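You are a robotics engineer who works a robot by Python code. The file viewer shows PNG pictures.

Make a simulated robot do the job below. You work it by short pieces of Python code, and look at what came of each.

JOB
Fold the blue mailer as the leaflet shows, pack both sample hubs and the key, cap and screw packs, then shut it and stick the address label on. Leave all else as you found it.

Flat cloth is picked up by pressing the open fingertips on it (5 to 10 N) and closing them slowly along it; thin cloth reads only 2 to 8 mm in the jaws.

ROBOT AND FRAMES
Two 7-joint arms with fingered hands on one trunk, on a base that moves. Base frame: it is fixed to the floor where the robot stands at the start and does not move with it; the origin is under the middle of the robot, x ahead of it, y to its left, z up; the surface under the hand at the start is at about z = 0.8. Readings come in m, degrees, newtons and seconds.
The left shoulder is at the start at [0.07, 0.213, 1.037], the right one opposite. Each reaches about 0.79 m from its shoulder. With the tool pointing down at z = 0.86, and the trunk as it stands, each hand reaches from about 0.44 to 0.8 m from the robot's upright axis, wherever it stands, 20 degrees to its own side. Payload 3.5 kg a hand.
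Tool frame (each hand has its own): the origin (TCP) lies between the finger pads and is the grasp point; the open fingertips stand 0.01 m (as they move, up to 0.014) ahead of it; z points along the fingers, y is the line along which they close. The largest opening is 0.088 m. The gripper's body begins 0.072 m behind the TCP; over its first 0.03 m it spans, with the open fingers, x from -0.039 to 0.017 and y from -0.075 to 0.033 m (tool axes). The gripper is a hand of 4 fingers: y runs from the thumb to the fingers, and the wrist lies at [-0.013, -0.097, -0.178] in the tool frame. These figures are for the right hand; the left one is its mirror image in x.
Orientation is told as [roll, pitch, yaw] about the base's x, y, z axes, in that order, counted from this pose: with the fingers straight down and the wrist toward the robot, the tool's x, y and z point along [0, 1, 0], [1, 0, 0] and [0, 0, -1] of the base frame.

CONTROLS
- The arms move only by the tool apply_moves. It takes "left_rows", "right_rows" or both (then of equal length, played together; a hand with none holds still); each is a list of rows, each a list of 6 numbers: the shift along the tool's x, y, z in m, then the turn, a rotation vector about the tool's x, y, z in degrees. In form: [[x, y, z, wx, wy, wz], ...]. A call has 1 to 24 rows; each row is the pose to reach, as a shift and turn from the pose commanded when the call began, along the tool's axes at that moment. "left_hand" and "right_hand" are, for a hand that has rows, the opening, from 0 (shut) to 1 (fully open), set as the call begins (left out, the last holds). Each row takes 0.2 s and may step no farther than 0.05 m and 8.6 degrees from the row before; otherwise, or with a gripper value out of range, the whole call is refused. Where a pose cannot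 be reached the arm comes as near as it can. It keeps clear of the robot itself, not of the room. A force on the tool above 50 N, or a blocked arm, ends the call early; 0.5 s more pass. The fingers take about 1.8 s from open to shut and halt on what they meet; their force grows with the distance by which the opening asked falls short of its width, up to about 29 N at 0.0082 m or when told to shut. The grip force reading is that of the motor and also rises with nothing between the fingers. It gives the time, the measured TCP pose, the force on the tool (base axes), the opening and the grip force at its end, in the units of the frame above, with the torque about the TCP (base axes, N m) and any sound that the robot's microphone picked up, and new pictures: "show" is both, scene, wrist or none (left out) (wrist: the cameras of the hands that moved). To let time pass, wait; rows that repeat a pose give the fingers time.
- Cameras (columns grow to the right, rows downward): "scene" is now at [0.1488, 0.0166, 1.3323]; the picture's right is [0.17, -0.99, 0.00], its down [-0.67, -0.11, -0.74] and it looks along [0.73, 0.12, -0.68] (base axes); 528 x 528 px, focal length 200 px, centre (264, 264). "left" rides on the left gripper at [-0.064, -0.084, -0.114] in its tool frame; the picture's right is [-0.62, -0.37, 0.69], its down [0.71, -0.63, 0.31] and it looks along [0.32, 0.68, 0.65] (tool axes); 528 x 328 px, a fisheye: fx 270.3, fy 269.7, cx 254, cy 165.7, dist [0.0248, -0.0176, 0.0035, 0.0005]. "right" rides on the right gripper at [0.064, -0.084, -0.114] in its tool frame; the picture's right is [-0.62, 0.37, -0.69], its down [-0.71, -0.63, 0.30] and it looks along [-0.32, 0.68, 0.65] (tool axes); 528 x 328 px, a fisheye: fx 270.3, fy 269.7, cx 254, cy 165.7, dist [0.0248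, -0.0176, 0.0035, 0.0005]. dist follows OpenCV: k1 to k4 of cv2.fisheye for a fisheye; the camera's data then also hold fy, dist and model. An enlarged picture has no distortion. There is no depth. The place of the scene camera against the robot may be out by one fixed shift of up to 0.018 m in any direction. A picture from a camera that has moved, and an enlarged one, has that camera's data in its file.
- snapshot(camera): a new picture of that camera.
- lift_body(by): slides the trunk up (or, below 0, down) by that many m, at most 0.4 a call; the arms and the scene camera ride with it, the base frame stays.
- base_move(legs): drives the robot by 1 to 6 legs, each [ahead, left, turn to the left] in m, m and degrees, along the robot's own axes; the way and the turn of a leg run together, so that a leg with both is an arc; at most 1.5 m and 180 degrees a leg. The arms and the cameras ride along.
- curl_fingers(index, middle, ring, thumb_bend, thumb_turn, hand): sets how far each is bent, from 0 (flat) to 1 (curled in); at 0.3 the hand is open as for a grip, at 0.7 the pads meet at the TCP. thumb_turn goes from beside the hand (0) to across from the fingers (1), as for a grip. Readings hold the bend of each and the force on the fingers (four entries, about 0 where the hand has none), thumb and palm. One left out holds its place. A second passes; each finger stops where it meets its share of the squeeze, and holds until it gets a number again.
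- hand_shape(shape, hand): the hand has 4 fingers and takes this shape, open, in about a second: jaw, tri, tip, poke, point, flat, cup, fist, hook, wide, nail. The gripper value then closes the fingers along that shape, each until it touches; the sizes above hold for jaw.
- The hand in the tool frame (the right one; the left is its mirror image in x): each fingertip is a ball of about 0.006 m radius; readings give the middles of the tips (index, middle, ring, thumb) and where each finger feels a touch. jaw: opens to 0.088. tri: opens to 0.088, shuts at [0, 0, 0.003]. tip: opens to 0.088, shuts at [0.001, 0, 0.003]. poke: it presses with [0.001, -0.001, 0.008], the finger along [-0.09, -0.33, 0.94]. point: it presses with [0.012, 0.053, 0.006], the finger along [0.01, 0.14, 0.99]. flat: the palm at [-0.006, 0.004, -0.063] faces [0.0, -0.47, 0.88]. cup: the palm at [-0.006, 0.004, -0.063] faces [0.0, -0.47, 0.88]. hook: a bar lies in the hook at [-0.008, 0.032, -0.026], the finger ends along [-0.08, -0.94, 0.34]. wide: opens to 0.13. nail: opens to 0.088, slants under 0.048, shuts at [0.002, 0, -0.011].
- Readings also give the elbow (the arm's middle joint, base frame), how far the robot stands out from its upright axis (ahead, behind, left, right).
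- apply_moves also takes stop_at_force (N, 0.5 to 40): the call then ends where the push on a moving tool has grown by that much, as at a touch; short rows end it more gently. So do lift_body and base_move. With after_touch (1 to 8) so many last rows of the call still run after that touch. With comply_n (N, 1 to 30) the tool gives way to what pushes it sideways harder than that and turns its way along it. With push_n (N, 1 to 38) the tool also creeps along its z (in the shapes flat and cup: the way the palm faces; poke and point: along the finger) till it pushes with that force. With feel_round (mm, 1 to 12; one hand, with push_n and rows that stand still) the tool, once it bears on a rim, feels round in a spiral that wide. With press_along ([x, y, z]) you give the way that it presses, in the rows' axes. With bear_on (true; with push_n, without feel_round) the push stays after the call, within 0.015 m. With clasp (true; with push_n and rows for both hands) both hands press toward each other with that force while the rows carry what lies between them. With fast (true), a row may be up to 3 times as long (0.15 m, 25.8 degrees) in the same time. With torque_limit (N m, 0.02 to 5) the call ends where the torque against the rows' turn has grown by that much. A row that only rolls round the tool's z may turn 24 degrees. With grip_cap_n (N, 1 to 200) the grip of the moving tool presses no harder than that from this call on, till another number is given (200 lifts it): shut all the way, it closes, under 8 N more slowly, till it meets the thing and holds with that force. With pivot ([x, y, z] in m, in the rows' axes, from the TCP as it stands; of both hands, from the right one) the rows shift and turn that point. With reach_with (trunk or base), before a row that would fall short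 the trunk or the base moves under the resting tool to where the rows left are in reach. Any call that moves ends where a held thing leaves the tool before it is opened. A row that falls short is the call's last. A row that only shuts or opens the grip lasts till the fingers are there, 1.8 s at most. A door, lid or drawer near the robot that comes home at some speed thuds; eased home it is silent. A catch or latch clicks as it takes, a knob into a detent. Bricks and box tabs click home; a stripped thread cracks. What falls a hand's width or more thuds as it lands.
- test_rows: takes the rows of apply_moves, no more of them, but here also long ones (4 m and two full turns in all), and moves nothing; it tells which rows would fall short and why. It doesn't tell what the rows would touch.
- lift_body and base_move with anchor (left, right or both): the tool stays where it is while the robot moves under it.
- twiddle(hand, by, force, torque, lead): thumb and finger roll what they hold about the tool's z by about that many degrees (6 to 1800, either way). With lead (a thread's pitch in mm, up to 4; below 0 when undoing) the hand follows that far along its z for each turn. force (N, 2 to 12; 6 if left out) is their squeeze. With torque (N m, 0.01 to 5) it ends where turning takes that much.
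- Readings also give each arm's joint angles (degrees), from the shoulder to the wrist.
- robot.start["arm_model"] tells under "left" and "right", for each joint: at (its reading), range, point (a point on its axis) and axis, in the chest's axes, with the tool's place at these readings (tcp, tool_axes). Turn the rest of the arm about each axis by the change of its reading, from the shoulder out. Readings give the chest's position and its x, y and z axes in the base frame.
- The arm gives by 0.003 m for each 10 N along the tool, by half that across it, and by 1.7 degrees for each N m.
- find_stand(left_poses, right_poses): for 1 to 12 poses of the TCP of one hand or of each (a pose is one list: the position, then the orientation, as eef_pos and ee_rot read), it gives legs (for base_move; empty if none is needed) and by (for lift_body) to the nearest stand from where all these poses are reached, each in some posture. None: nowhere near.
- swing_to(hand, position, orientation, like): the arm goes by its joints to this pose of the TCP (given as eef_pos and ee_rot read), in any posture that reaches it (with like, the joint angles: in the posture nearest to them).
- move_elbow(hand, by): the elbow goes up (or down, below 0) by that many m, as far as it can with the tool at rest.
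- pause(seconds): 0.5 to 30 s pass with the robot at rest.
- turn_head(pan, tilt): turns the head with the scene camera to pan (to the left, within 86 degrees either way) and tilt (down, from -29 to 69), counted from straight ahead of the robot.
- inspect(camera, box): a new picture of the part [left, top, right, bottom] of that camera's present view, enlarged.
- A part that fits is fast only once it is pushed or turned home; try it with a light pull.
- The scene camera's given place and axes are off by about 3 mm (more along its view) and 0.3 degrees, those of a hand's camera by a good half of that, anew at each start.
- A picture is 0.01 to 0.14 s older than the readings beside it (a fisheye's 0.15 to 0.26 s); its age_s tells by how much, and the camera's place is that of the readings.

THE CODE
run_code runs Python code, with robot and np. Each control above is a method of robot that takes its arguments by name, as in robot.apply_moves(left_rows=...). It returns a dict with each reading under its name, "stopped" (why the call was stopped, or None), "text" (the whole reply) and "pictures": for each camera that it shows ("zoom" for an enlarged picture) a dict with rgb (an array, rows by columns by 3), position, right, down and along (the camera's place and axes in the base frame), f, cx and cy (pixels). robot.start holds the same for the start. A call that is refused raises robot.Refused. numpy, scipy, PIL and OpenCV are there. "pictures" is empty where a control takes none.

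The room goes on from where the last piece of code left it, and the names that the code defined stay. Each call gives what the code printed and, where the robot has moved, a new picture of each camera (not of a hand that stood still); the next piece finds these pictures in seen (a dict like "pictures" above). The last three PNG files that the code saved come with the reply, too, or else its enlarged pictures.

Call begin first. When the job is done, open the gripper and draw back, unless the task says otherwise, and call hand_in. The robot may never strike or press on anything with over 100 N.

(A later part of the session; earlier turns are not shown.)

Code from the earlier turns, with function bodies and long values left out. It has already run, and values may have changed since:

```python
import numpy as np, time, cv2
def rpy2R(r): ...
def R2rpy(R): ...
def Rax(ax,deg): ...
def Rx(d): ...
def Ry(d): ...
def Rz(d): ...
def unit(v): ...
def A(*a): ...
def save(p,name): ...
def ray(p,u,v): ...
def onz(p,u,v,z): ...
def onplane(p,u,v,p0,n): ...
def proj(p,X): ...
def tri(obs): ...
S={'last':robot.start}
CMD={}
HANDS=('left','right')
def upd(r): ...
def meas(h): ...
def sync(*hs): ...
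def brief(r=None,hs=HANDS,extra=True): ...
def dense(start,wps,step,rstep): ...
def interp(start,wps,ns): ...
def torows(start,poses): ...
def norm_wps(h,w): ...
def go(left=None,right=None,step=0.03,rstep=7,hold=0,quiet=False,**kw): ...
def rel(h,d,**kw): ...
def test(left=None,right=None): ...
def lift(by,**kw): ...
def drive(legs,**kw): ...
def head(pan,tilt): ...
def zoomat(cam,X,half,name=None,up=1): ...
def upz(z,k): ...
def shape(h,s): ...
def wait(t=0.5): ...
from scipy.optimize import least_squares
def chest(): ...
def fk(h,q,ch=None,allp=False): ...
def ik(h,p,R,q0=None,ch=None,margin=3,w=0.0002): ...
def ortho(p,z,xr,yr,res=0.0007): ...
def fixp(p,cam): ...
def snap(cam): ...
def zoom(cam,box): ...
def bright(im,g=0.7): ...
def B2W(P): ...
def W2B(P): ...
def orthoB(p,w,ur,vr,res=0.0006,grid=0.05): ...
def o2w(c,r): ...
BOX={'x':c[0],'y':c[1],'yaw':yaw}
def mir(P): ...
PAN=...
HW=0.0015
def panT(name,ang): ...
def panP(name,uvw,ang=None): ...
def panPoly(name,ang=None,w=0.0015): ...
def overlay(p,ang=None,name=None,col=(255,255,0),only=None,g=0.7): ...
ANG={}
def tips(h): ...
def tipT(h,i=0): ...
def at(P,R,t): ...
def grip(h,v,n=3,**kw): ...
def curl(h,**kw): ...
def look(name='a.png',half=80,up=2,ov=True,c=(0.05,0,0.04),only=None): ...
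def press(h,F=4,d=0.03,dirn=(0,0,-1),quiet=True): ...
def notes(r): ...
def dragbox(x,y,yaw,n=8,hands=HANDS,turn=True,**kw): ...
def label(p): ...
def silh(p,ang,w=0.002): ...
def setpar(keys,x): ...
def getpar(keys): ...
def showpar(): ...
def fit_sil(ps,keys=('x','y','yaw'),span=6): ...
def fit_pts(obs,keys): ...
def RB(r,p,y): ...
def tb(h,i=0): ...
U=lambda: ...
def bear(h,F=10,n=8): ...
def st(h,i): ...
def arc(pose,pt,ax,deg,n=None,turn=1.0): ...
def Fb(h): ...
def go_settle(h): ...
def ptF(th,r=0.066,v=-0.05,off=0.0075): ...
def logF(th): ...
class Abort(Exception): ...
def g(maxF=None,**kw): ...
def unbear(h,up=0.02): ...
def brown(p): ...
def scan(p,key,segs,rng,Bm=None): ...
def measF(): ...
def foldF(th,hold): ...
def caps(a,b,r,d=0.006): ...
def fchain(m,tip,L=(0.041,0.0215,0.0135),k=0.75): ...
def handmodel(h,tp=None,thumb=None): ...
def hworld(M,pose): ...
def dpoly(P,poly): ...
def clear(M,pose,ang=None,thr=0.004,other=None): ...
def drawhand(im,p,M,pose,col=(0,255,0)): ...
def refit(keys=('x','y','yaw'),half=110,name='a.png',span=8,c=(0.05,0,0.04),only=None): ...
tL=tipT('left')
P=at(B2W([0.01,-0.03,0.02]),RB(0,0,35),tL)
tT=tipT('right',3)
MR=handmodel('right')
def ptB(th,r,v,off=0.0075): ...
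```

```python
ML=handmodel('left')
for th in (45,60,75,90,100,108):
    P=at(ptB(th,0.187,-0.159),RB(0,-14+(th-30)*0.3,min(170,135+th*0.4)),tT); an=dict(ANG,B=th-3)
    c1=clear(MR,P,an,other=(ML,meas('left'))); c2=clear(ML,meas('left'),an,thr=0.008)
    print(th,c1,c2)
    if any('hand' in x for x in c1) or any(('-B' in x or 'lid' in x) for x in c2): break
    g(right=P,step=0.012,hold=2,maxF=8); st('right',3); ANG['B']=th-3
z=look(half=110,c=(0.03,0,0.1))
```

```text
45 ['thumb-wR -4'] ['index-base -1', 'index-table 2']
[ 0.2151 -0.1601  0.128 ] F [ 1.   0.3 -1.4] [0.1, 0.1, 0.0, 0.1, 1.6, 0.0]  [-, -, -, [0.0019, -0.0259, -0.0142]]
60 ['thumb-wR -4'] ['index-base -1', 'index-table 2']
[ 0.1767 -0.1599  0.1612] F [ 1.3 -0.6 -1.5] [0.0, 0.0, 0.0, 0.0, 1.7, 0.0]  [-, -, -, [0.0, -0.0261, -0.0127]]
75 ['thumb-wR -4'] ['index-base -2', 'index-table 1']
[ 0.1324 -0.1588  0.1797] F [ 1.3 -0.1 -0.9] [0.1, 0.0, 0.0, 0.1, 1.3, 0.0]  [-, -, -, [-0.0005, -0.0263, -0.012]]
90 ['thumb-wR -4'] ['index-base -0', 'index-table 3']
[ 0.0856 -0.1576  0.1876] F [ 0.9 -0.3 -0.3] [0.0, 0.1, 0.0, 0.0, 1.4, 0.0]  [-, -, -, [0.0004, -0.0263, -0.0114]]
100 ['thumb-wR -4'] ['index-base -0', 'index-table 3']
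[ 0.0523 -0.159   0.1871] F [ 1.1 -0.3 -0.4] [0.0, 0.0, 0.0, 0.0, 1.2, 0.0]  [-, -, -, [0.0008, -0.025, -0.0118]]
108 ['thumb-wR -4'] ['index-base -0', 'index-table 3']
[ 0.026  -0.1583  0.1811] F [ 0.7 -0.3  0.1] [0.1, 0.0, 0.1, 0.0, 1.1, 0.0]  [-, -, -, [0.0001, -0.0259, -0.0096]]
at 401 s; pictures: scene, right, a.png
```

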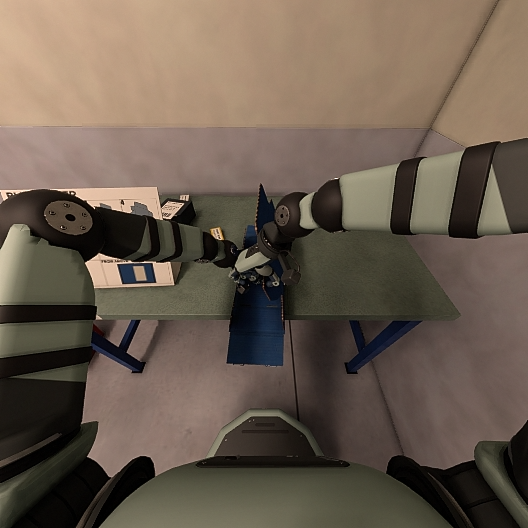

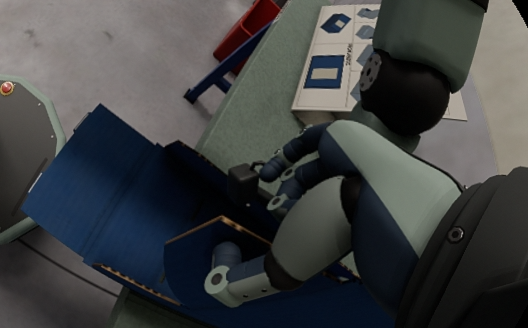

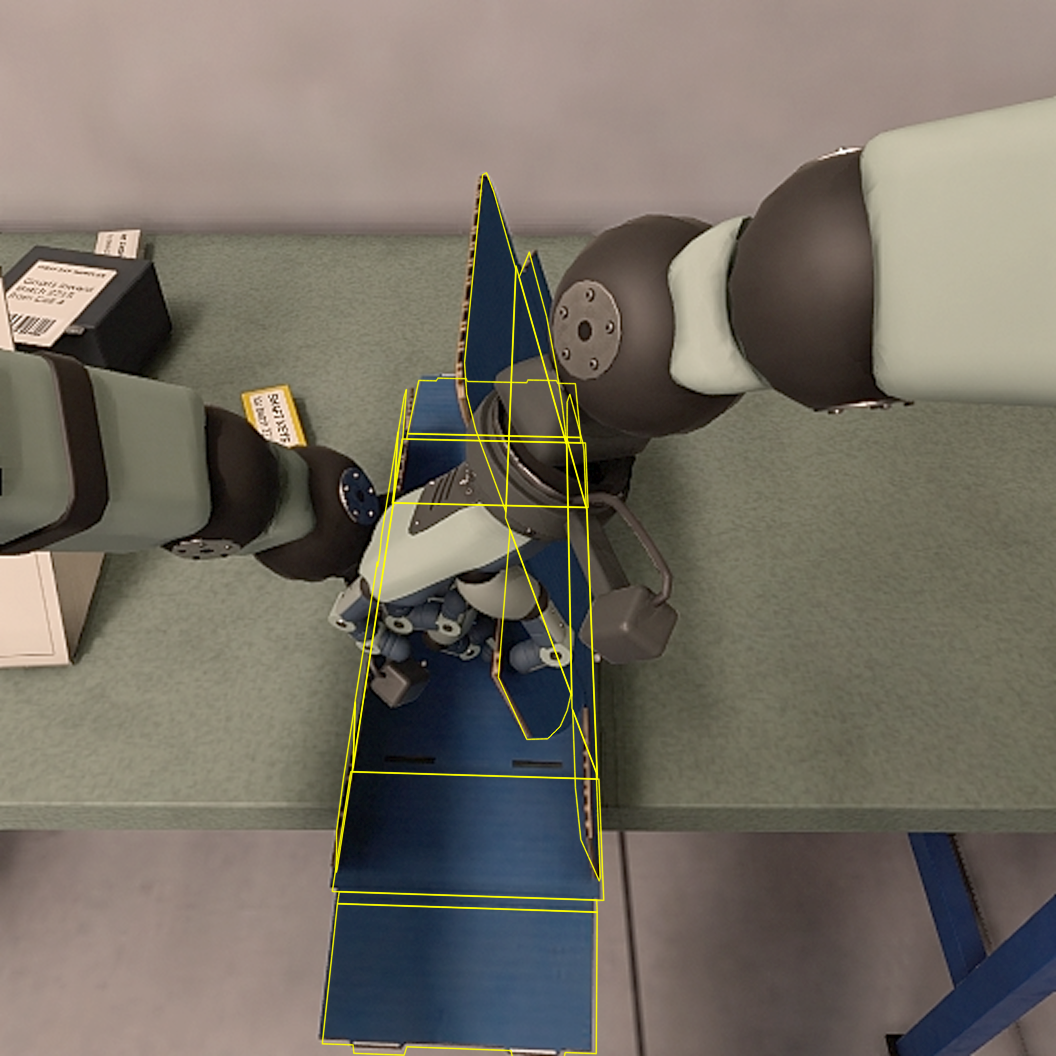

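```python
wait(5)
g(right=[at(ptB(th,0.187,-0.159),RB(0,-14+(th-30)*0.3,min(170,135+th*0.4)),tT) for th in (100,90,80,70,60,52)],step=0.012,hold=2); st('right',3)
g(right=[at(ptB(50,0.215,-0.20),RB(0,-8,150),tT),at(ptB(50,0.215,-0.20)+A(0,-0.02,0.05),RB(0,-8,150),tT)])
ANG.update(B=62,wR=0,lid=0); z=refit(('x','y','yaw','B','lid','wR'),c=(0.05,0,0.08))
TP={'point':[[0.0119,0.0552,-0.0025],[-0.0079,-0.0056,-0.0461],[-0.0203,-0.0088,-0.0483],[0.0154,0.0278,-0.023]],
'poke':[[0.0023,0.0,0.003],[-0.0074,-0.0027,-0.0388],[-0.0207,-0.006,-0.0463],[0.008,-0.001,-0.033]]}
def HM(h,s):
    tp=np.array(TP[s])*(A(-1,1,1) if h=='left' else 1); return handmodel(h,tp,s),tp
an=dict(ANG,B=136,lid=8)
for s in ('poke','point'):
    M,tp=HM('left',s)
    for pit in (-30,-15,0,15):
        for yw in (90,105):
            print(s,pit,yw,clear(M,at(B2W([-0.045,-0.13,0.009]),RB(0,pit,yw),tp[0]),an,thr=0.012))
```

```text
[ 0.1992 -0.1577  0.1446] F [0.2 0.  0.3] [0.0, 0.0, 0.1, 0.0, 0.0, 0.0] 
{'x': 0.5261, 'y': 0.0163, 'yaw': -92.0357} {'F': 97.5, 'B': 61.0, 'wR': 2.3, 'lid': -3.6}
poke -30 90 ['index-base 5', 'middle-F 8', 'ring-F 6', 'middle-eFR 3', 'ring-eFR -8', 'thumb-eFR 11', 'palm-eFR -4', 'index-wR 3', 'middle-wR 12', 'palm-wR -2', 'index-oR -0', 'index-table 3']
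poke -30 105 ['index-base 5', 'middle-F 8', 'middle-eFR 5', 'ring-eFR -8', 'palm-eFR -3', 'index-wR 0', 'middle-wR 9', 'palm-wR -8', 'index-oR -0', 'index-table 3']
poke -15 90 ['index-base 5', 'middle-F 3', 'ring-F -4', 'palm-F 8', 'middle-eFR 3', 'ring-eFR -8', 'thumb-eFR 10', 'palm-eFR -0', 'index-wR 2', 'middle-wR 11', 'thumb-wR 1', 'palm-wR -13', 'wrist-wR 8', 'index-oR -0', 'index-table 3']
poke -15 105 ['index-base 5', 'middle-F 2', 'ring-F 3', 'middle-eFR 1', 'ring-eFR -8', 'palm-eFR -0', 'index-wR 2', 'middle-wR 12', 'thumb-wR -5', 'palm-wR -14', 'wrist-wR 12', 'index-oR -0', 'index-table 3']
poke 0 90 ['index-base 5', 'middle-F 2', 'ring-F -8', 'palm-F -4', 'index-lid 5', 'palm-lid -1', 'middle-eFR 8', 'ring-eFR -7', 'thumb-eFR 10', 'palm-eFR -2', 'index-wR 5', 'thumb-wR -8', 'palm-wR -14', 'wrist-wR -12', 'index-oR -0', 'index-table 3']
poke 0 105 ['index-base 5', 'middle-F -4', 'ring-F -6', 'palm-F -4', 'index-lid 9', 'palm-lid 1', 'middle-eFR 1', 'ring-eFR -7', 'palm-eFR -2', 'index-wR 9', 'thumb-wR -13', 'palm-wR -14', 'wrist-wR -3', 'index-oR -0', 'index-table 3']
poke 15 90 ['index-base 5', 'middle-F 2', 'ring-F -8', 'palm-F -9', 'index-lid 12', 'palm-lid -8', 'middle-eFR 8', 'ring-eFR -6', 'thumb-eFR 10', 'palm-eFR 5', 'thumb-wR -12', 'palm-wR -13', 'wrist-wR -8', 'index-oR -0', 'index-table 3']
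poke 15 105 ['index-base 5', 'index-F 10', 'middle-F -8', 'ring-F -6', 'palm-F -11', 'palm-lid -6', 'middle-eFR 5', 'ring-eFR -7', 'palm-eFR 2', 'thumb-wR -13', 'palm-wR -14', 'wrist-wR -3', 'index-oR -0', 'index-table 3']
point -30 90 ['index-base 5', 'middle-eFR -4', 'ring-eFR -5', 'palm-eFR -2', 'index-oR -0', 'middle-oR -3', 'ring-oR -3', 'thumb-oR -7', 'middle-sR -2', 'ring-sR -1', 'thumb-sR -6', 'middle-iR 3', 'ring-iR 1', 'thumb-iR -9', 'index-table 3']
point -30 105 ['index-base 5', 'ring-eFR -0', 'palm-eFR 7', 'index-oR -0', 'middle-oR -3', 'ring-oR -1', 'thumb-oR -7', 'middle-sR -3', 'ring-sR -3', 'thumb-sR -8', 'middle-iR 1', 'ring-iR -3', 'thumb-iR -9', 'index-table 3']
point -15 90 ['index-base 5', 'index-eFR 12', 'middle-eFR -6', 'ring-eFR -3', 'palm-eFR -8', 'index-oR -0', 'thumb-oR 6', 'index-table 3']
point -15 105 ['index-base 5', 'middle-eFR 7', 'ring-eFR -8', 'palm-eFR -4', 'palm-wR 11', 'index-oR -0', 'thumb-oR 6', 'index-table 3']
point 0 90 ['index-base 5', 'index-eFR 11', 'middle-eFR -7', 'ring-eFR -2', 'palm-eFR -4', 'palm-wR 1', 'index-oR -0', 'index-table 3']
point 0 105 ['index-base 5', 'middle-eFR 2', 'ring-eFR -8', 'palm-eFR -0', 'index-wR 8', 'palm-wR -6', 'index-oR -0', 'index-table 3']
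point 15 90 ['index-base 5', 'index-eFR 11', 'middle-eFR -7', 'ring-eFR -0', 'thumb-eFR 11', 'palm-eFR 2', 'index-wR 9', 'thumb-wR 2', 'palm-wR -14', 'wrist-wR 11', 'index-oR -0', 'index-table 3']
point 15 105 ['index-base 5', 'middle-eFR -2', 'ring-eFR -8', 'palm-eFR 3', 'index-wR 6', 'thumb-wR -0', 'palm-wR -14', 'index-oR -0', 'index-table 3']
at 412 s; pictures: scene, right, a.png
```

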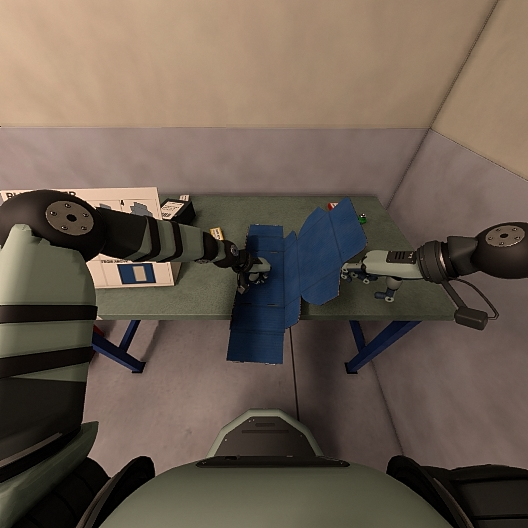

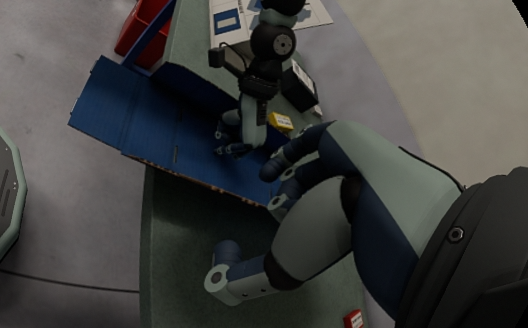

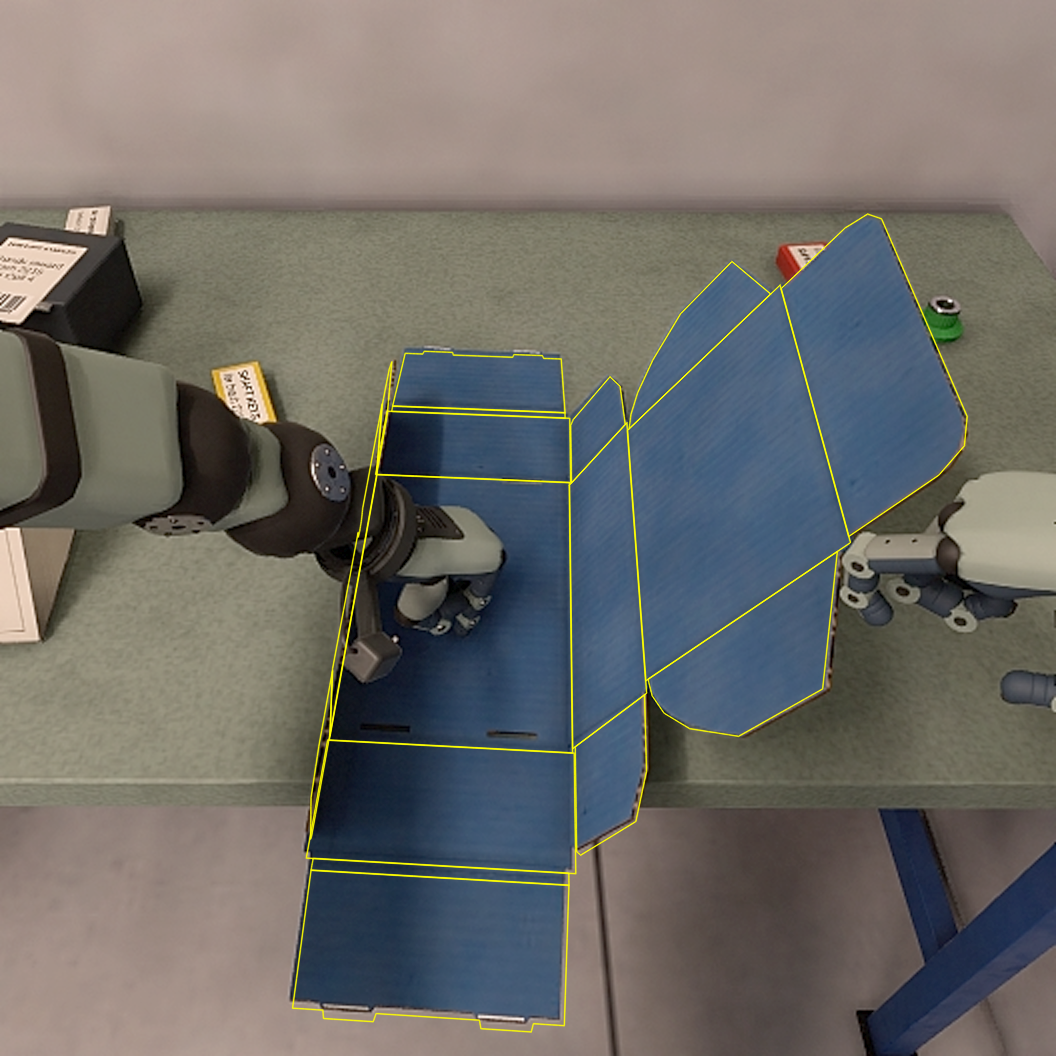

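```python
unbear('left',0.03)
g(left=(B2W([-0.03,-0.04,0.15]),RB(0,0,15)))
shape('left','jaw'); grip('left',0.45,4)
pg=panP('F',(-0.077-0.056,-0.045,0.0015)); Rg=RB(0,ANG['F']-90,0)
g(left=[(pg+Rg@A(0,0,-0.07),Rg),(pg,Rg)],step=0.015,maxF=4)
r=grip('left',0.0,8,grip_cap_n=25); brief(r,('left',))
rel('left',[0,0,0.002],quiet=True)
dragbox(0.615,0.0,-86,n=6,hands=('left',))
z=refit(span=10,c=(0.05,0,0.08))
```

```text
L p [0.4834, 0.0857, 0.8582] rot [0.0, 7.4, -92.1] F [-0.9, -0.8, -0.6] gap 0.0 ff [15.0, 5.1, 3.3, 0.0, 23.5, 0.1] q [128, 11, 21, 85, -9, -45, -82]
L p [0.5643, 0.0646, 0.8598] rot [0.0, 7.5, -86.1] F [-0.1, 0.3, -0.2] gap 0.0 ff [15.0, 5.3, 3.3, 0.0, 23.6, 0.0] q [114, 5, 26, 55, -7, -57, -76]
{'x': 0.6176, 'y': 0.0097, 'yaw': -84.2234} {'F': 97.5, 'B': 61.0, 'wR': 2.3, 'lid': -3.6}
at 426 s; pictures: scene, left, a.png
```

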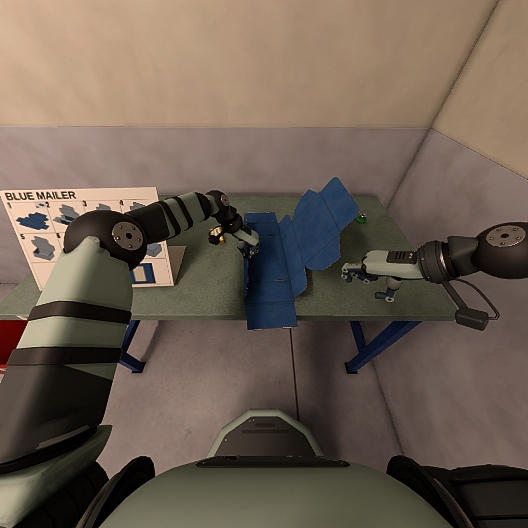

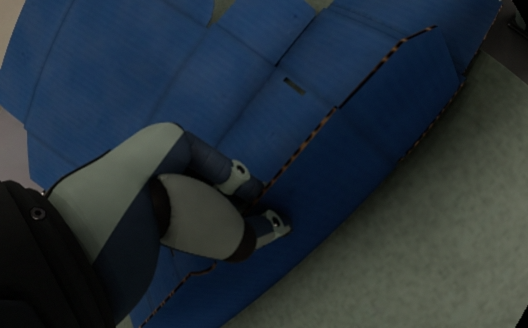

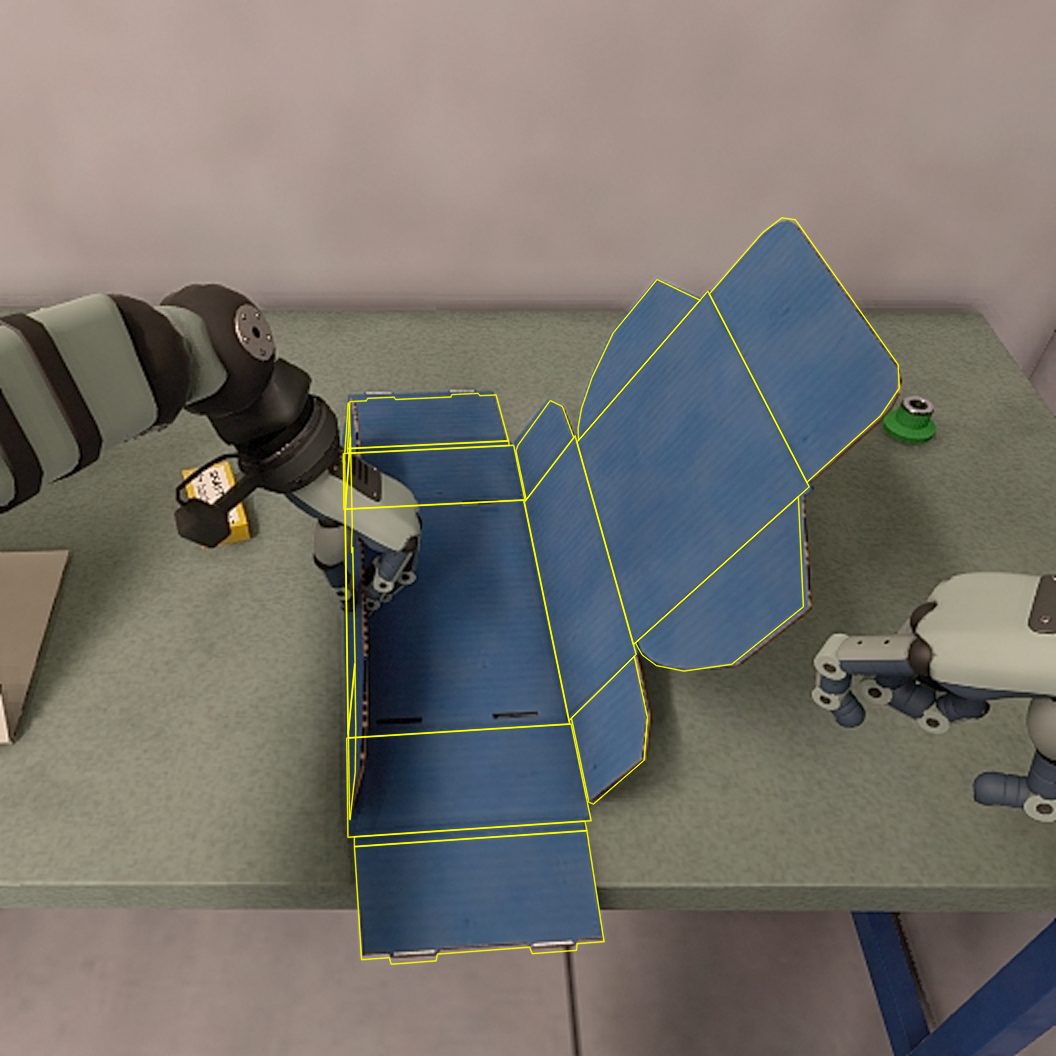

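```python
grip('left',0.5,5); g(left=CMD['left'][0]+A(0,0,0.07))
shape('left','poke'); tL=tipT('left'); ML=handmodel('left')
g(left=at(B2W([-0.02,-0.23,0.14]),RB(0,-5,65),tL))
z=refit(('x','y','yaw','B','lid'),name='a.png',span=4,c=(0.05,0,0.08))
PL=at(B2W([0.0,-0.19,0.009]),RB(0,-10,70),tL)
print(clear(ML,PL,dict(ANG,B=137,lid=6),thr=0.012))
g(right=CMD['right'][0]+A(0,-0.02,0))
shape('right','flat'); tM=tipT('right',1); MR=handmodel('right'); print(S['last']['right_fingertips'])
def poseB(th,r=0.112,off=0.0075): return at(ptB(th,r,-0.075,off),RB(0,-30+max(0,th-90)*0.35,168),tM)
for th in (60,80,100,120,136):
    print(th,clear(MR,poseB(th),dict(ANG,B=th,lid=0),other=(ML,PL)))
test(left=PL,right=poseB(55)); test(right=[poseB(t) for t in (55,90,136)])
```

```text
{'x': 0.6172, 'y': 0.0119, 'yaw': -84.0341} {'F': 97.5, 'B': 62.0, 'wR': 2.3, 'lid': -2.5}
['middle-wR 10', 'ring-wR -1', 'palm-wR -3', 'index-oR -0', 'index-sR 4', 'index-iR 10', 'index-table 3']
[[0.009, 0.0783, -0.0184], [-0.0092, 0.083, -0.0093], [-0.0282, 0.077, -0.0152], [0.0423, 0.0435, -0.0388]]
60 ['index-lid 1', 'middle-lid -0']
80 ['index-lid 3', 'middle-lid -0']
100 ['middle-lid -0']
120 ['middle-lid -0']
136 ['middle-lid -0']
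every row is in reach
left fingertips at the last pose, as now bent (base frame): [[0.425, -0.01, 0.81], [0.417, 0.003, 0.852], [0.416, 0.016, 0.857], [0.415, -0.01, 0.846]]
right fingertips at the last pose, as now bent (base frame): [[0.539, -0.151, 0.893], [0.558, -0.145, 0.889], [0.576, -0.154, 0.89], [0.502, -0.188, 0.893]]
every row is in reach
right fingertips at the last pose, as now bent (base frame): [[0.524, -0.004, 0.891], [0.543, 0.0, 0.885], [0.561, -0.008, 0.888], [0.487, -0.039, 0.903]]
at 436 s; pictures: scene, right, left, a.png
```

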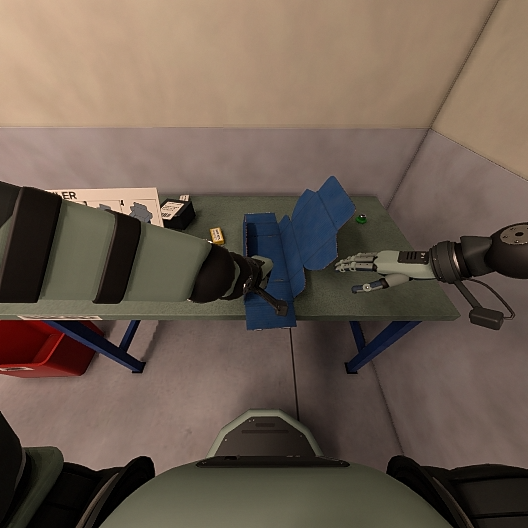

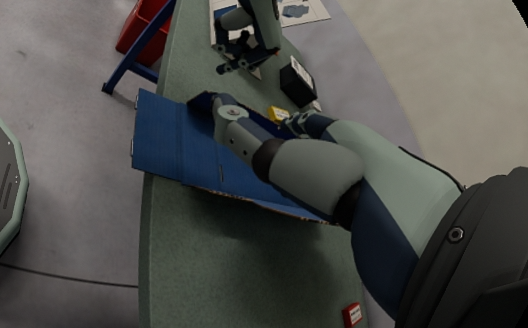

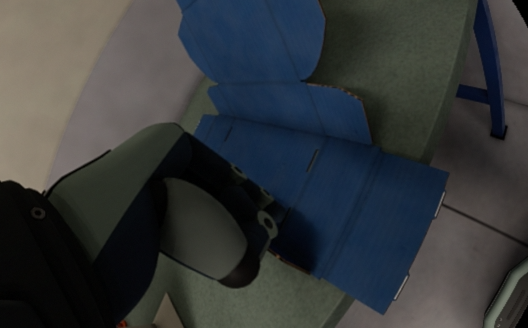

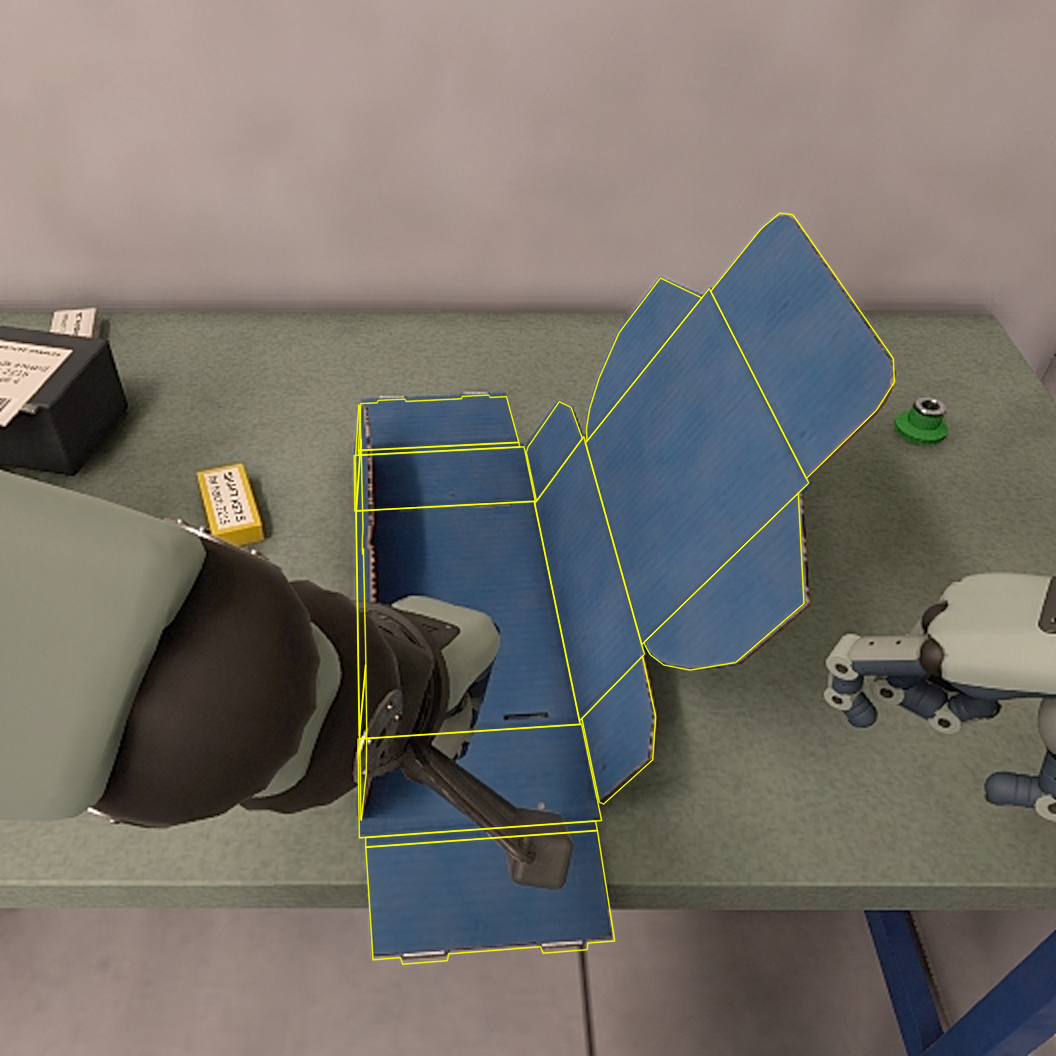

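```python
PL=at(B2W([0.0,-0.212,0.009]),RB(0,-12,75),tL)
print(clear(ML,PL,dict(ANG,B=137,lid=6),thr=0.012))
g(left=[(PL[0]+A(0,0,0.1),PL[1]),(PL[0]+A(0,0,0.012),PL[1])],maxF=4); press('left',3,0.02); bear('left',15)
g(right=[at(ptB(50,0.112,-0.075)+A(0,-0.04,0.0),RB(0,-30,168),tM),poseB(55)],maxF=4); print(S['last']['stands out'])
for th in (65,80,95,110,120,128):
    g(right=poseB(th),step=0.01,hold=2,maxF=8); print(th,end=' '); st('right',1)
ANG.update(B=127,lid=5); z=look(half=100,c=(0.0,0,0.08))
```

```text
['index-oR 9', 'index-sR 3', 'index-iR -0', 'index-table 3']
STOPPED stopped in row 9 (left hand): the force on the tool changed by as much as was asked; the commanded pose now lies on the row's line, as far along as the tool got
L p [0.4022, -0.0094, 0.811] rot [-0.1, -12.5, -9.1] F [-2.5, 0.1, 17.8] gap 0.0 ff [17.5, 0.1, 0.0, 0.1, 0.1, 0.1] q [129, -12, 47, 124, 52, 36, 31]
[0.622, 0.265, 0.274, 0.483]
65 [ 0.1299 -0.0729  0.1068] F [-0.2  0.  -0.1] [0.0, 0.0, 0.0, 0.1, 0.1, 0.0] 
80 [ 0.1033 -0.0728  0.1176] F [-0.2 -0.1  0.1] [0.0, 0.0, 0.1, 0.0, 0.1, 0.0] 
95 [ 0.0755 -0.0725  0.1203] F [-0.3 -0.  -0.1] [0.0, 0.0, 0.0, 0.0, 0.0, 0.0] 
110 [ 0.0449 -0.0731  0.1167] F [-0.2 -0.1  0.1] [0.1, 0.0, 0.1, 0.1, 0.0, 0.0] 
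120 [ 0.0263 -0.0733  0.1101] F [-0.2 -0.3 -0.3] [0.0, 0.0, 0.1, 0.0, 0.1, 0.0] 
128 [ 0.0125 -0.0735  0.1018] F [-0.   0.1 -0.2] [0.0, 0.0, 0.1, 0.0, 0.0, 0.0]
at 452 s; pictures: scene, right, left, a.png
```

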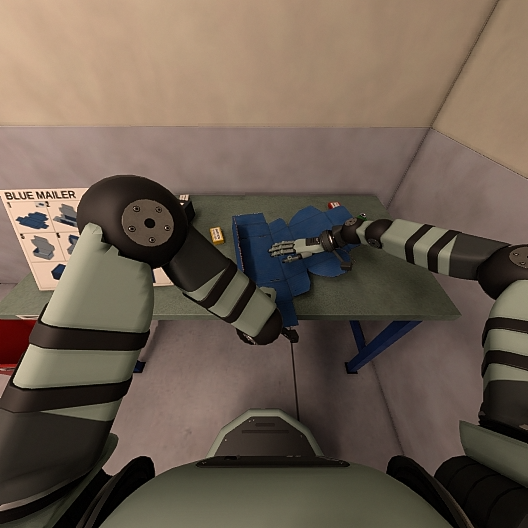

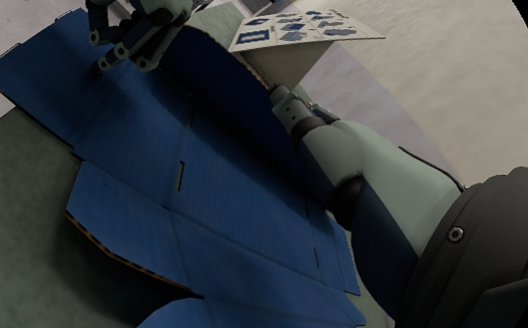

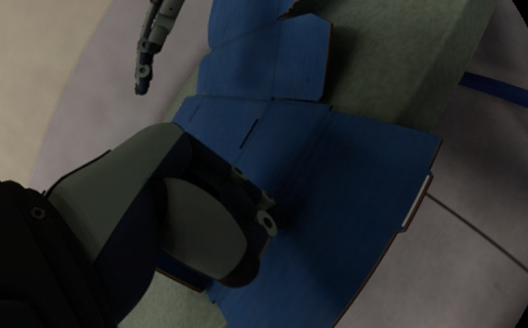

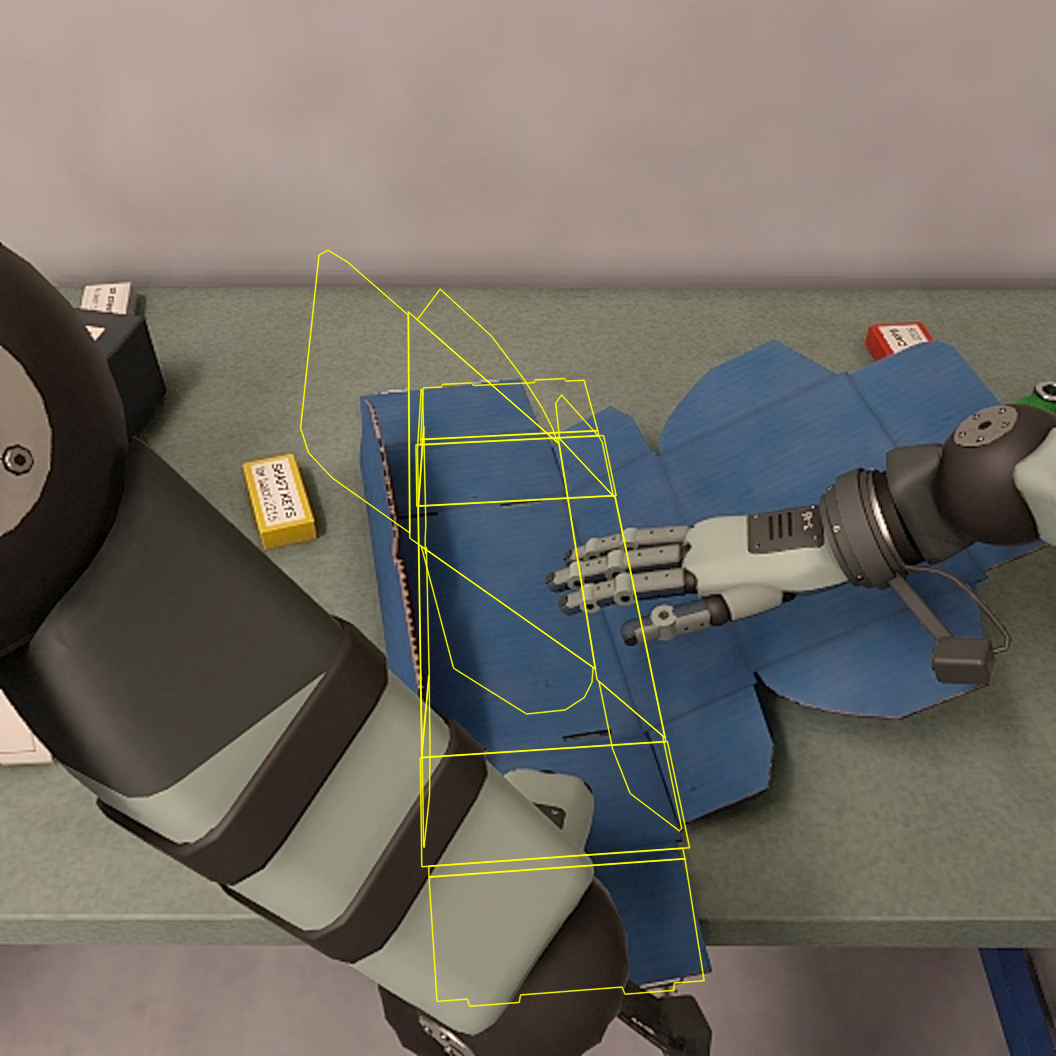

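```python
brief()
g(right=CMD['right'][0]+A(0,0,0.17),step=0.02)
g(right=CMD['right'][0]+A(-0.08,0,0.03)); wait(1)
BOX.update(x=0.615,y=0.04,yaw=-77); ANG.update(B=35,lid=-10)
z=refit(('x','y','yaw','B','lid'),span=10,c=(0.08,0,0.06)); brief()
```

```text
L p [0.4038, -0.0093, 0.8104] rot [-0.3, -12.6, -8.8] F [3.0, -1.3, 16.0] gap 0.0 ff [15.5, 0.0, 0.0, 0.0, 0.0, 0.0] q [129, -12, 47, 125, 52, 36, 31]
R p [0.5273, -0.0874, 0.8608] rot [0.0, -16.8, 83.8] F [0.5, 0.2, 0.1] gap 0.0806 ff [0.0, 0.0, 0.1, 0.0, 0.0, 0.0] q [109, 35, 51, 79, 7, -43, -96]
{'x': 0.6125, 'y': 0.0327, 'yaw': -76.1753} {'F': 97.5, 'B': 18.4, 'wR': 2.3, 'lid': 3.7}
L p [0.4032, -0.0093, 0.8103] rot [-0.3, -12.5, -8.8] F [2.0, -0.5, 15.3] gap 0.0 ff [15.1, 0.1, 0.0, 0.0, 0.1, 0.0] q [129, -12, 47, 124, 52, 36, 31]
R p [0.4495, -0.0854, 1.0594] rot [0.0, -16.9, 83.8] F [-0.6, 0.0, 0.0] gap 0.0806 ff [0.0, 0.1, 0.0, 0.0, 0.0, 0.1] q [136, 44, 59, 95, 22, -49, -82]
at 457 s; pictures: scene, right, a.png
```

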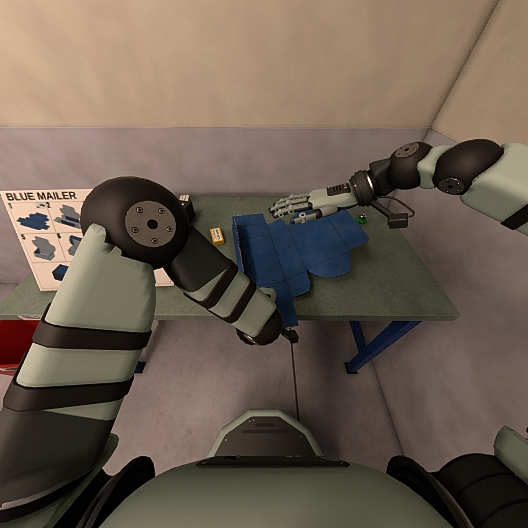

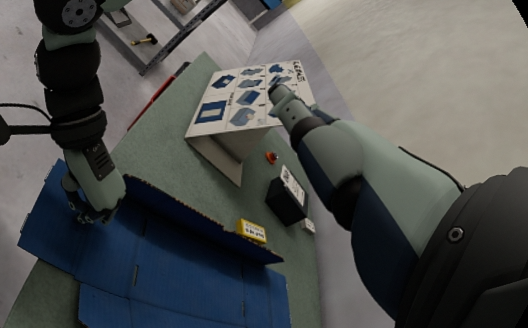

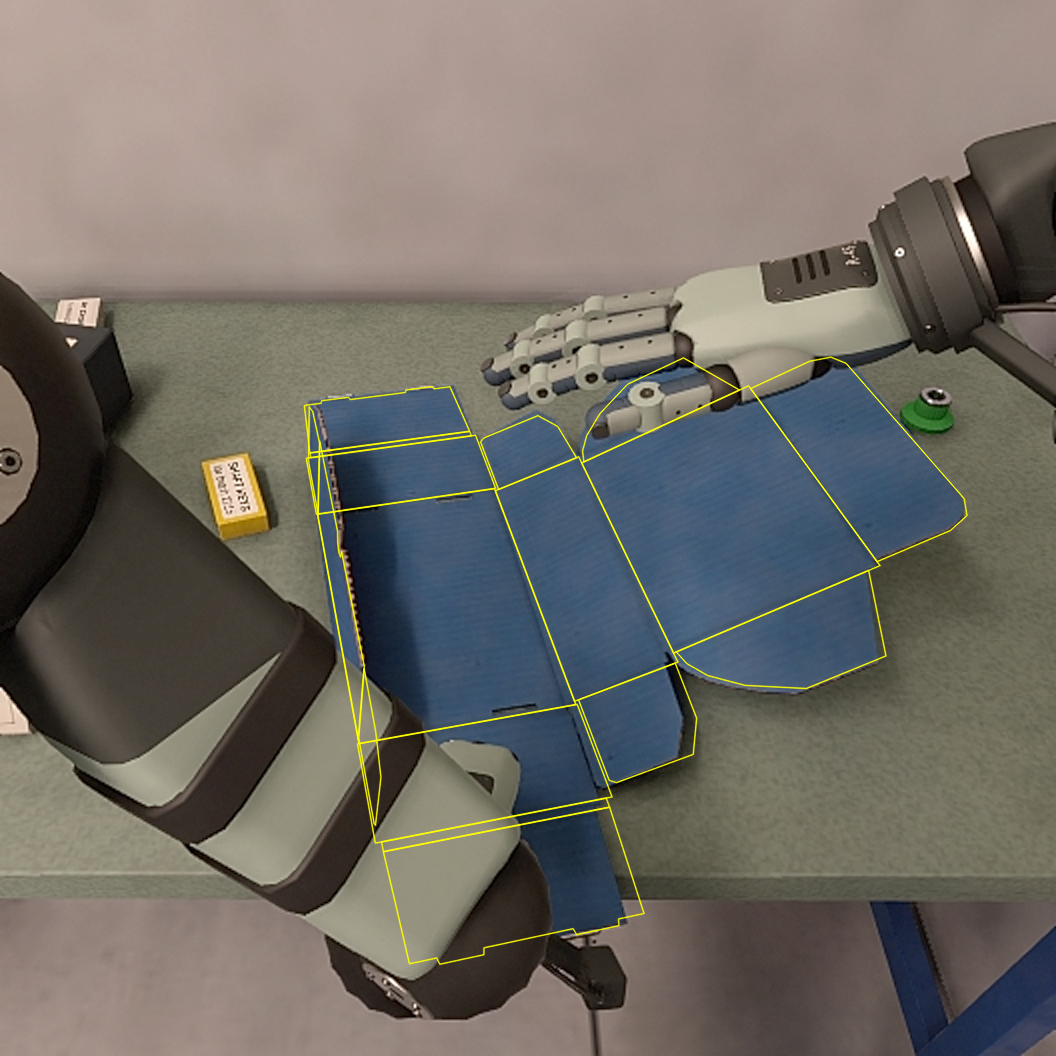

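```python
lib9=r'''
def edge_samples(d=0.008):
    out=[]
    for k,(par,pt,ax,poly) in PAN.items():
        kids=[(PAN[c][1],PAN[c][2]) for c in PAN if PAN[c][0]==k]
        for i in range(len(poly)):
            a=np.array(poly[i]); b=np.array(poly[(i+1)%len(poly)]); L=np.linalg.norm(b-a)
            if L<0.009: continue
            def onl(p,x): return abs((a-p)[0]*x[1]-(a-p)[1]*x[0])<1e-4 and abs((b-p)[0]*x[1]-(b-p)[1]*x[0])<1e-4
            if any(onl(np.array(p),x) for p,x in kids): continue
            hinge=par is not None and onl(np.array(pt),ax)
            n=max(1,int(L/d))
            for t in (np.arange(n)+0.5)/n: out.append((k,a+(b-a)*t,(b-a)/L,hinge))
    return out
ES=edge_samples(); EK=np.array([e[0] for e in ES]); EP=np.array([[*e[1],HW] for e in ES]); ED=np.array([[*e[2],0] for e in ES]); EH=np.array([e[3] for e in ES])
def edge_world(off=0):
    X=np.zeros_like(EP)
    for k in PAN:
        m=EK==k
        if m.any(): X[m]=panP(k,EP[m]+ED[m]*off)
    return X
def occluders():
    out=[]
    for h in HANDS:
        out+=list(hworld(handmodel(h),meas(h)).values())
        _,_,pts=fk(h,S['last'][h+'_joint angles'],allp=True)
        out.append(np.array(caps(pts[5],pts[3],0.052,0.03)+caps(pts[3],pts[1],0.065,0.03)))
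    return np.vstack(out)
def visible(p,X,occ):
    o=np.array(p['position']); ok=np.ones(len(X),bool); ob=W2B(o); Xb=W2B(X)
    for k in PAN:
        R,t=panT(k,ANG); a=(ob-t)@R; b=(Xb-t)@R; den=b[:,2]-a[2]; s=(HW-a[2])/np.where(abs(den)<1e-9,1e-9,den)
        I=a+(b-a)*s[:,None]; L=np.linalg.norm(b-a,axis=1)
        ok&=~((s>0)&((1-s)*L>0.004)&(EK!=k)&(dpoly(I,PAN[k][3])<0.0005))
    D=X-o; L=np.linalg.norm(D,axis=1); D=D/L[:,None]; C=occ[:,:3]-o; t=D@C.T
    d2=(C*C).sum(1)[None]-t*t
    ok&=~((d2<(occ[:,3]+0.004)[None]**2)&(t>0.03)&(t<L[:,None])).any(1)
    return ok&(D@np.array(p['along'])>0.2)
def fit_edge(ps,keys,wins=(0.012,0.008,0.005,0.0035,0.0035),occ=None,verbose=True):
    if isinstance(ps,dict): ps=[ps]
    occ=occluders() if occ is None else occ; G=[]
    for p in ps:
        im=cv2.GaussianBlur(np.log(p['rgb'].astype(np.float32)+12),(0,0),1.0)
        G.append((cv2.Sobel(im,cv2.CV_32F,1,0),cv2.Sobel(im,cv2.CV_32F,0,1)))
    x0=getpar(keys)
    for win in wins:
        X=edge_world(); X2=edge_world(0.002); obs=[]
        for p,(gx,gy) in zip(ps,G):
            uv=proj(p,X); t=proj(p,X2)-uv; tl=np.linalg.norm(t,axis=1); t/=tl[:,None]+1e-9; n=np.c_[-t[:,1],t[:,0]]
            sc=p['f']/np.linalg.norm(X-p['position'],axis=1); H,Wd=gx.shape[:2]
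            ok=visible(p,X,occ)&(uv[:,0]>4)&(uv[:,0]<Wd-5)&(uv[:,1]>4)&(uv[:,1]<H-5)&(tl>0.0005*sc)
            s=np.linspace(-1,1,41)[None]*(win*sc)[:,None]; Q=(uv[:,None]+s[...,None]*n[:,None]).astype(np.float32)
            gn=cv2.remap(gx,Q[...,0],Q[...,1],cv2.INTER_LINEAR)*n[:,None,0:1]+cv2.remap(gy,Q[...,0],Q[...,1],cv2.INTER_LINEAR)*n[:,None,1:2]
            m=np.linalg.norm(gn,axis=2)*np.exp(-0.5*np.linspace(-1,1,41)**2/0.8**2); i=m.argmax(1); pk=s[np.arange(len(s)),i]
            w=m**2*(abs(s-pk[:,None])<(0.003*sc)[:,None]); c=(w*s).sum(1)/(w.sum(1)+1e-9)
            wt=np.clip((m.max(1)-0.12)/0.4,0,1)*np.where(EH,0.5,1)*ok
            obs.append((p,uv+c[:,None]*n,n,wt/sc*1000))
        def f(x):
            setpar(keys,x); X=edge_world()
            return np.r_[np.concatenate([(((proj(p,X)-q)*n).sum(1)*w)[w>0] for p,q,n,w in obs]),(x-x0)*0.03]
        s=least_squares(f,getpar(keys),loss='soft_l1',f_scale=0.7,max_nfev=12); setpar(keys,s.x)
    if verbose: showpar(); print('  med res mm',round(float(np.median(abs(s.fun))),2),'n',len(s.fun))
def chk(h,wps,M=None,ang=None,thr=0.004,start=None,other=True,allow=()):
    W=norm_wps(h,wps); s0=start or CMD[h]; P=interp(s0,W,dense(s0,W,0.008,4)); M=M or handmodel(h); o='left' if h=='right' else 'right'
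    oth=(handmodel(o),meas(o)) if other is True else other or None; res={}
    for i,ps in enumerate(P):
        for c in clear(M,ps,ang,thr,oth):
            k,d=c.split(' ')
            if any(a in k for a in allow): continue
            if k not in res or int(d)<res[k][0]: res[k]=(int(d),round((i+1)/len(P),2))
    return res
def mv(h,wps,allow=(),thr=0.003,**kw):
    c=chk(h,wps,thr=thr,allow=allow)
    if c: print('PATH',h,c); raise Abort('path')
    kw.setdefault('maxF',6)
    return g(**{h:wps},**kw)
'''
open('lib9.py','w').write(lib9); exec(lib9)
BOX.update(x=0.615,y=0.04,yaw=-77); ANG.update(B=36,lid=-22,wR=0)
t=time.time(); fit_edge(z,('x','y','yaw','B','lid','F','wR','wL','T')); print(time.time()-t); overlay(z,name='a.png')
```

```text
{'x': 0.6118, 'y': 0.0365, 'yaw': -77.7106} {'F': 103.4, 'B': 25.8, 'wR': -3.3, 'lid': -2.9, 'wL': 9.0, 'T': -1.4}
  med res mm 0.28 n 424
0.910400390625
at 457 s; pictures: a.png
```

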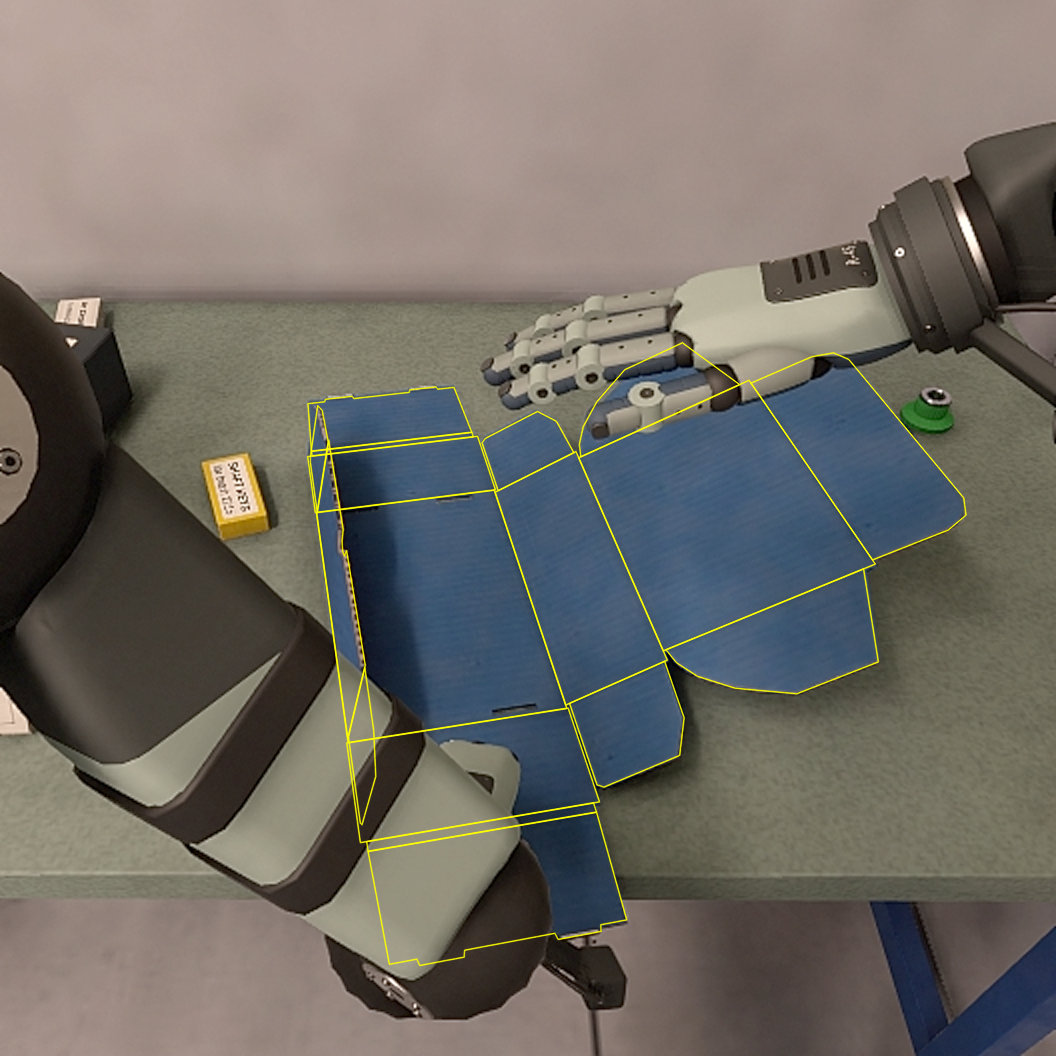

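```python
ANG.update(wL=0,wR=0,T=0); MR=handmodel('right')
def poseB(th,r=None,off=0.0075,v=-0.088):
    r=r or np.interp(th,[20,60,100],[0.165,0.135,0.122])
    return at(ptB(th,r,v,off),RB(0,np.interp(th,[20,60,90,136],[-20,-28,-28,-14]),np.interp(th,[20,70],[128,158])),tM)
for th in (24,35,50,70,90,110,136):
    print(th,clear(MR,poseB(th),dict(ANG,B=th,lid=0),other=(ML,meas('left'))))
P0=poseB(21); back=P0[1]@A(0,1,0); back[2]=0; back=-unit(back)
W=[(P0[0]+back*0.13+A(0,0,0.2),P0[1]),(P0[0]+back*0.13,P0[1]),P0]
print([w[0] for w in W]); print(chk('right',W)); test(right=W)
for w in W:
    q,e,ea=ik('right',*w); print(q.round(),round(e,4),fk('right',q,allp=True)[2][3],fk('right',q,allp=True)[2][5])
```

```text
24 ['index-lid -3', 'middle-lid -6', 'ring-lid -5', 'index-wR -2', 'middle-wR -6', 'ring-wR -6', 'thumb-wR -8']
35 ['index-lid -4', 'middle-lid -6', 'ring-lid 2', 'index-wR -8', 'middle-wR -3', 'thumb-wR -7']
50 ['index-lid -6', 'middle-lid -6', 'index-wR -6', 'thumb-wR 1']
70 ['index-lid -3', 'middle-lid -5', 'index-wR -3']
90 ['index-lid -0', 'middle-lid -2', 'index-wR 0']
110 ['index-lid 2', 'middle-lid -0', 'index-wR 2']
136 ['middle-lid 3']
[array([ 0.4392, -0.3629,  1.016 ]), array([ 0.4392, -0.3629,  0.816 ]), array([ 0.5212, -0.2621,  0.816 ])]
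{'index-wR': (-8, 0.99), 'thumb-wR': (-7, 0.99), 'middle-wR': (-6, 1.0), 'index-lid': (-5, 1.0), 'middle-lid': (-2, 1.0), 'ring-lid': (2, 1.0), 'ring-wR': (2, 1.0)}
every row is in reach
right fingertips at the last pose, as now bent (base frame): [[0.558, -0.204, 0.861], [0.579, -0.208, 0.86], [0.588, -0.227, 0.862], [0.516, -0.218, 0.869]]
[ 149.   81.   54.   94.   58.  -40. -107.] 0.0 [ 0.0894 -0.51    1.1022] [ 0.3528 -0.4891  1.1493]
[ 123.   86.   42.   98.   25.  -32. -114.] 0.0 [ 0.0833 -0.5155  1.054 ] [ 0.3528 -0.4891  0.9493]
[110.  63.  45.  93.   5. -22. -96.] 0.0 [ 0.1871 -0.4745  1.0844] [ 0.4348 -0.3883  0.9493]
at 457 s; pictures: scene
```

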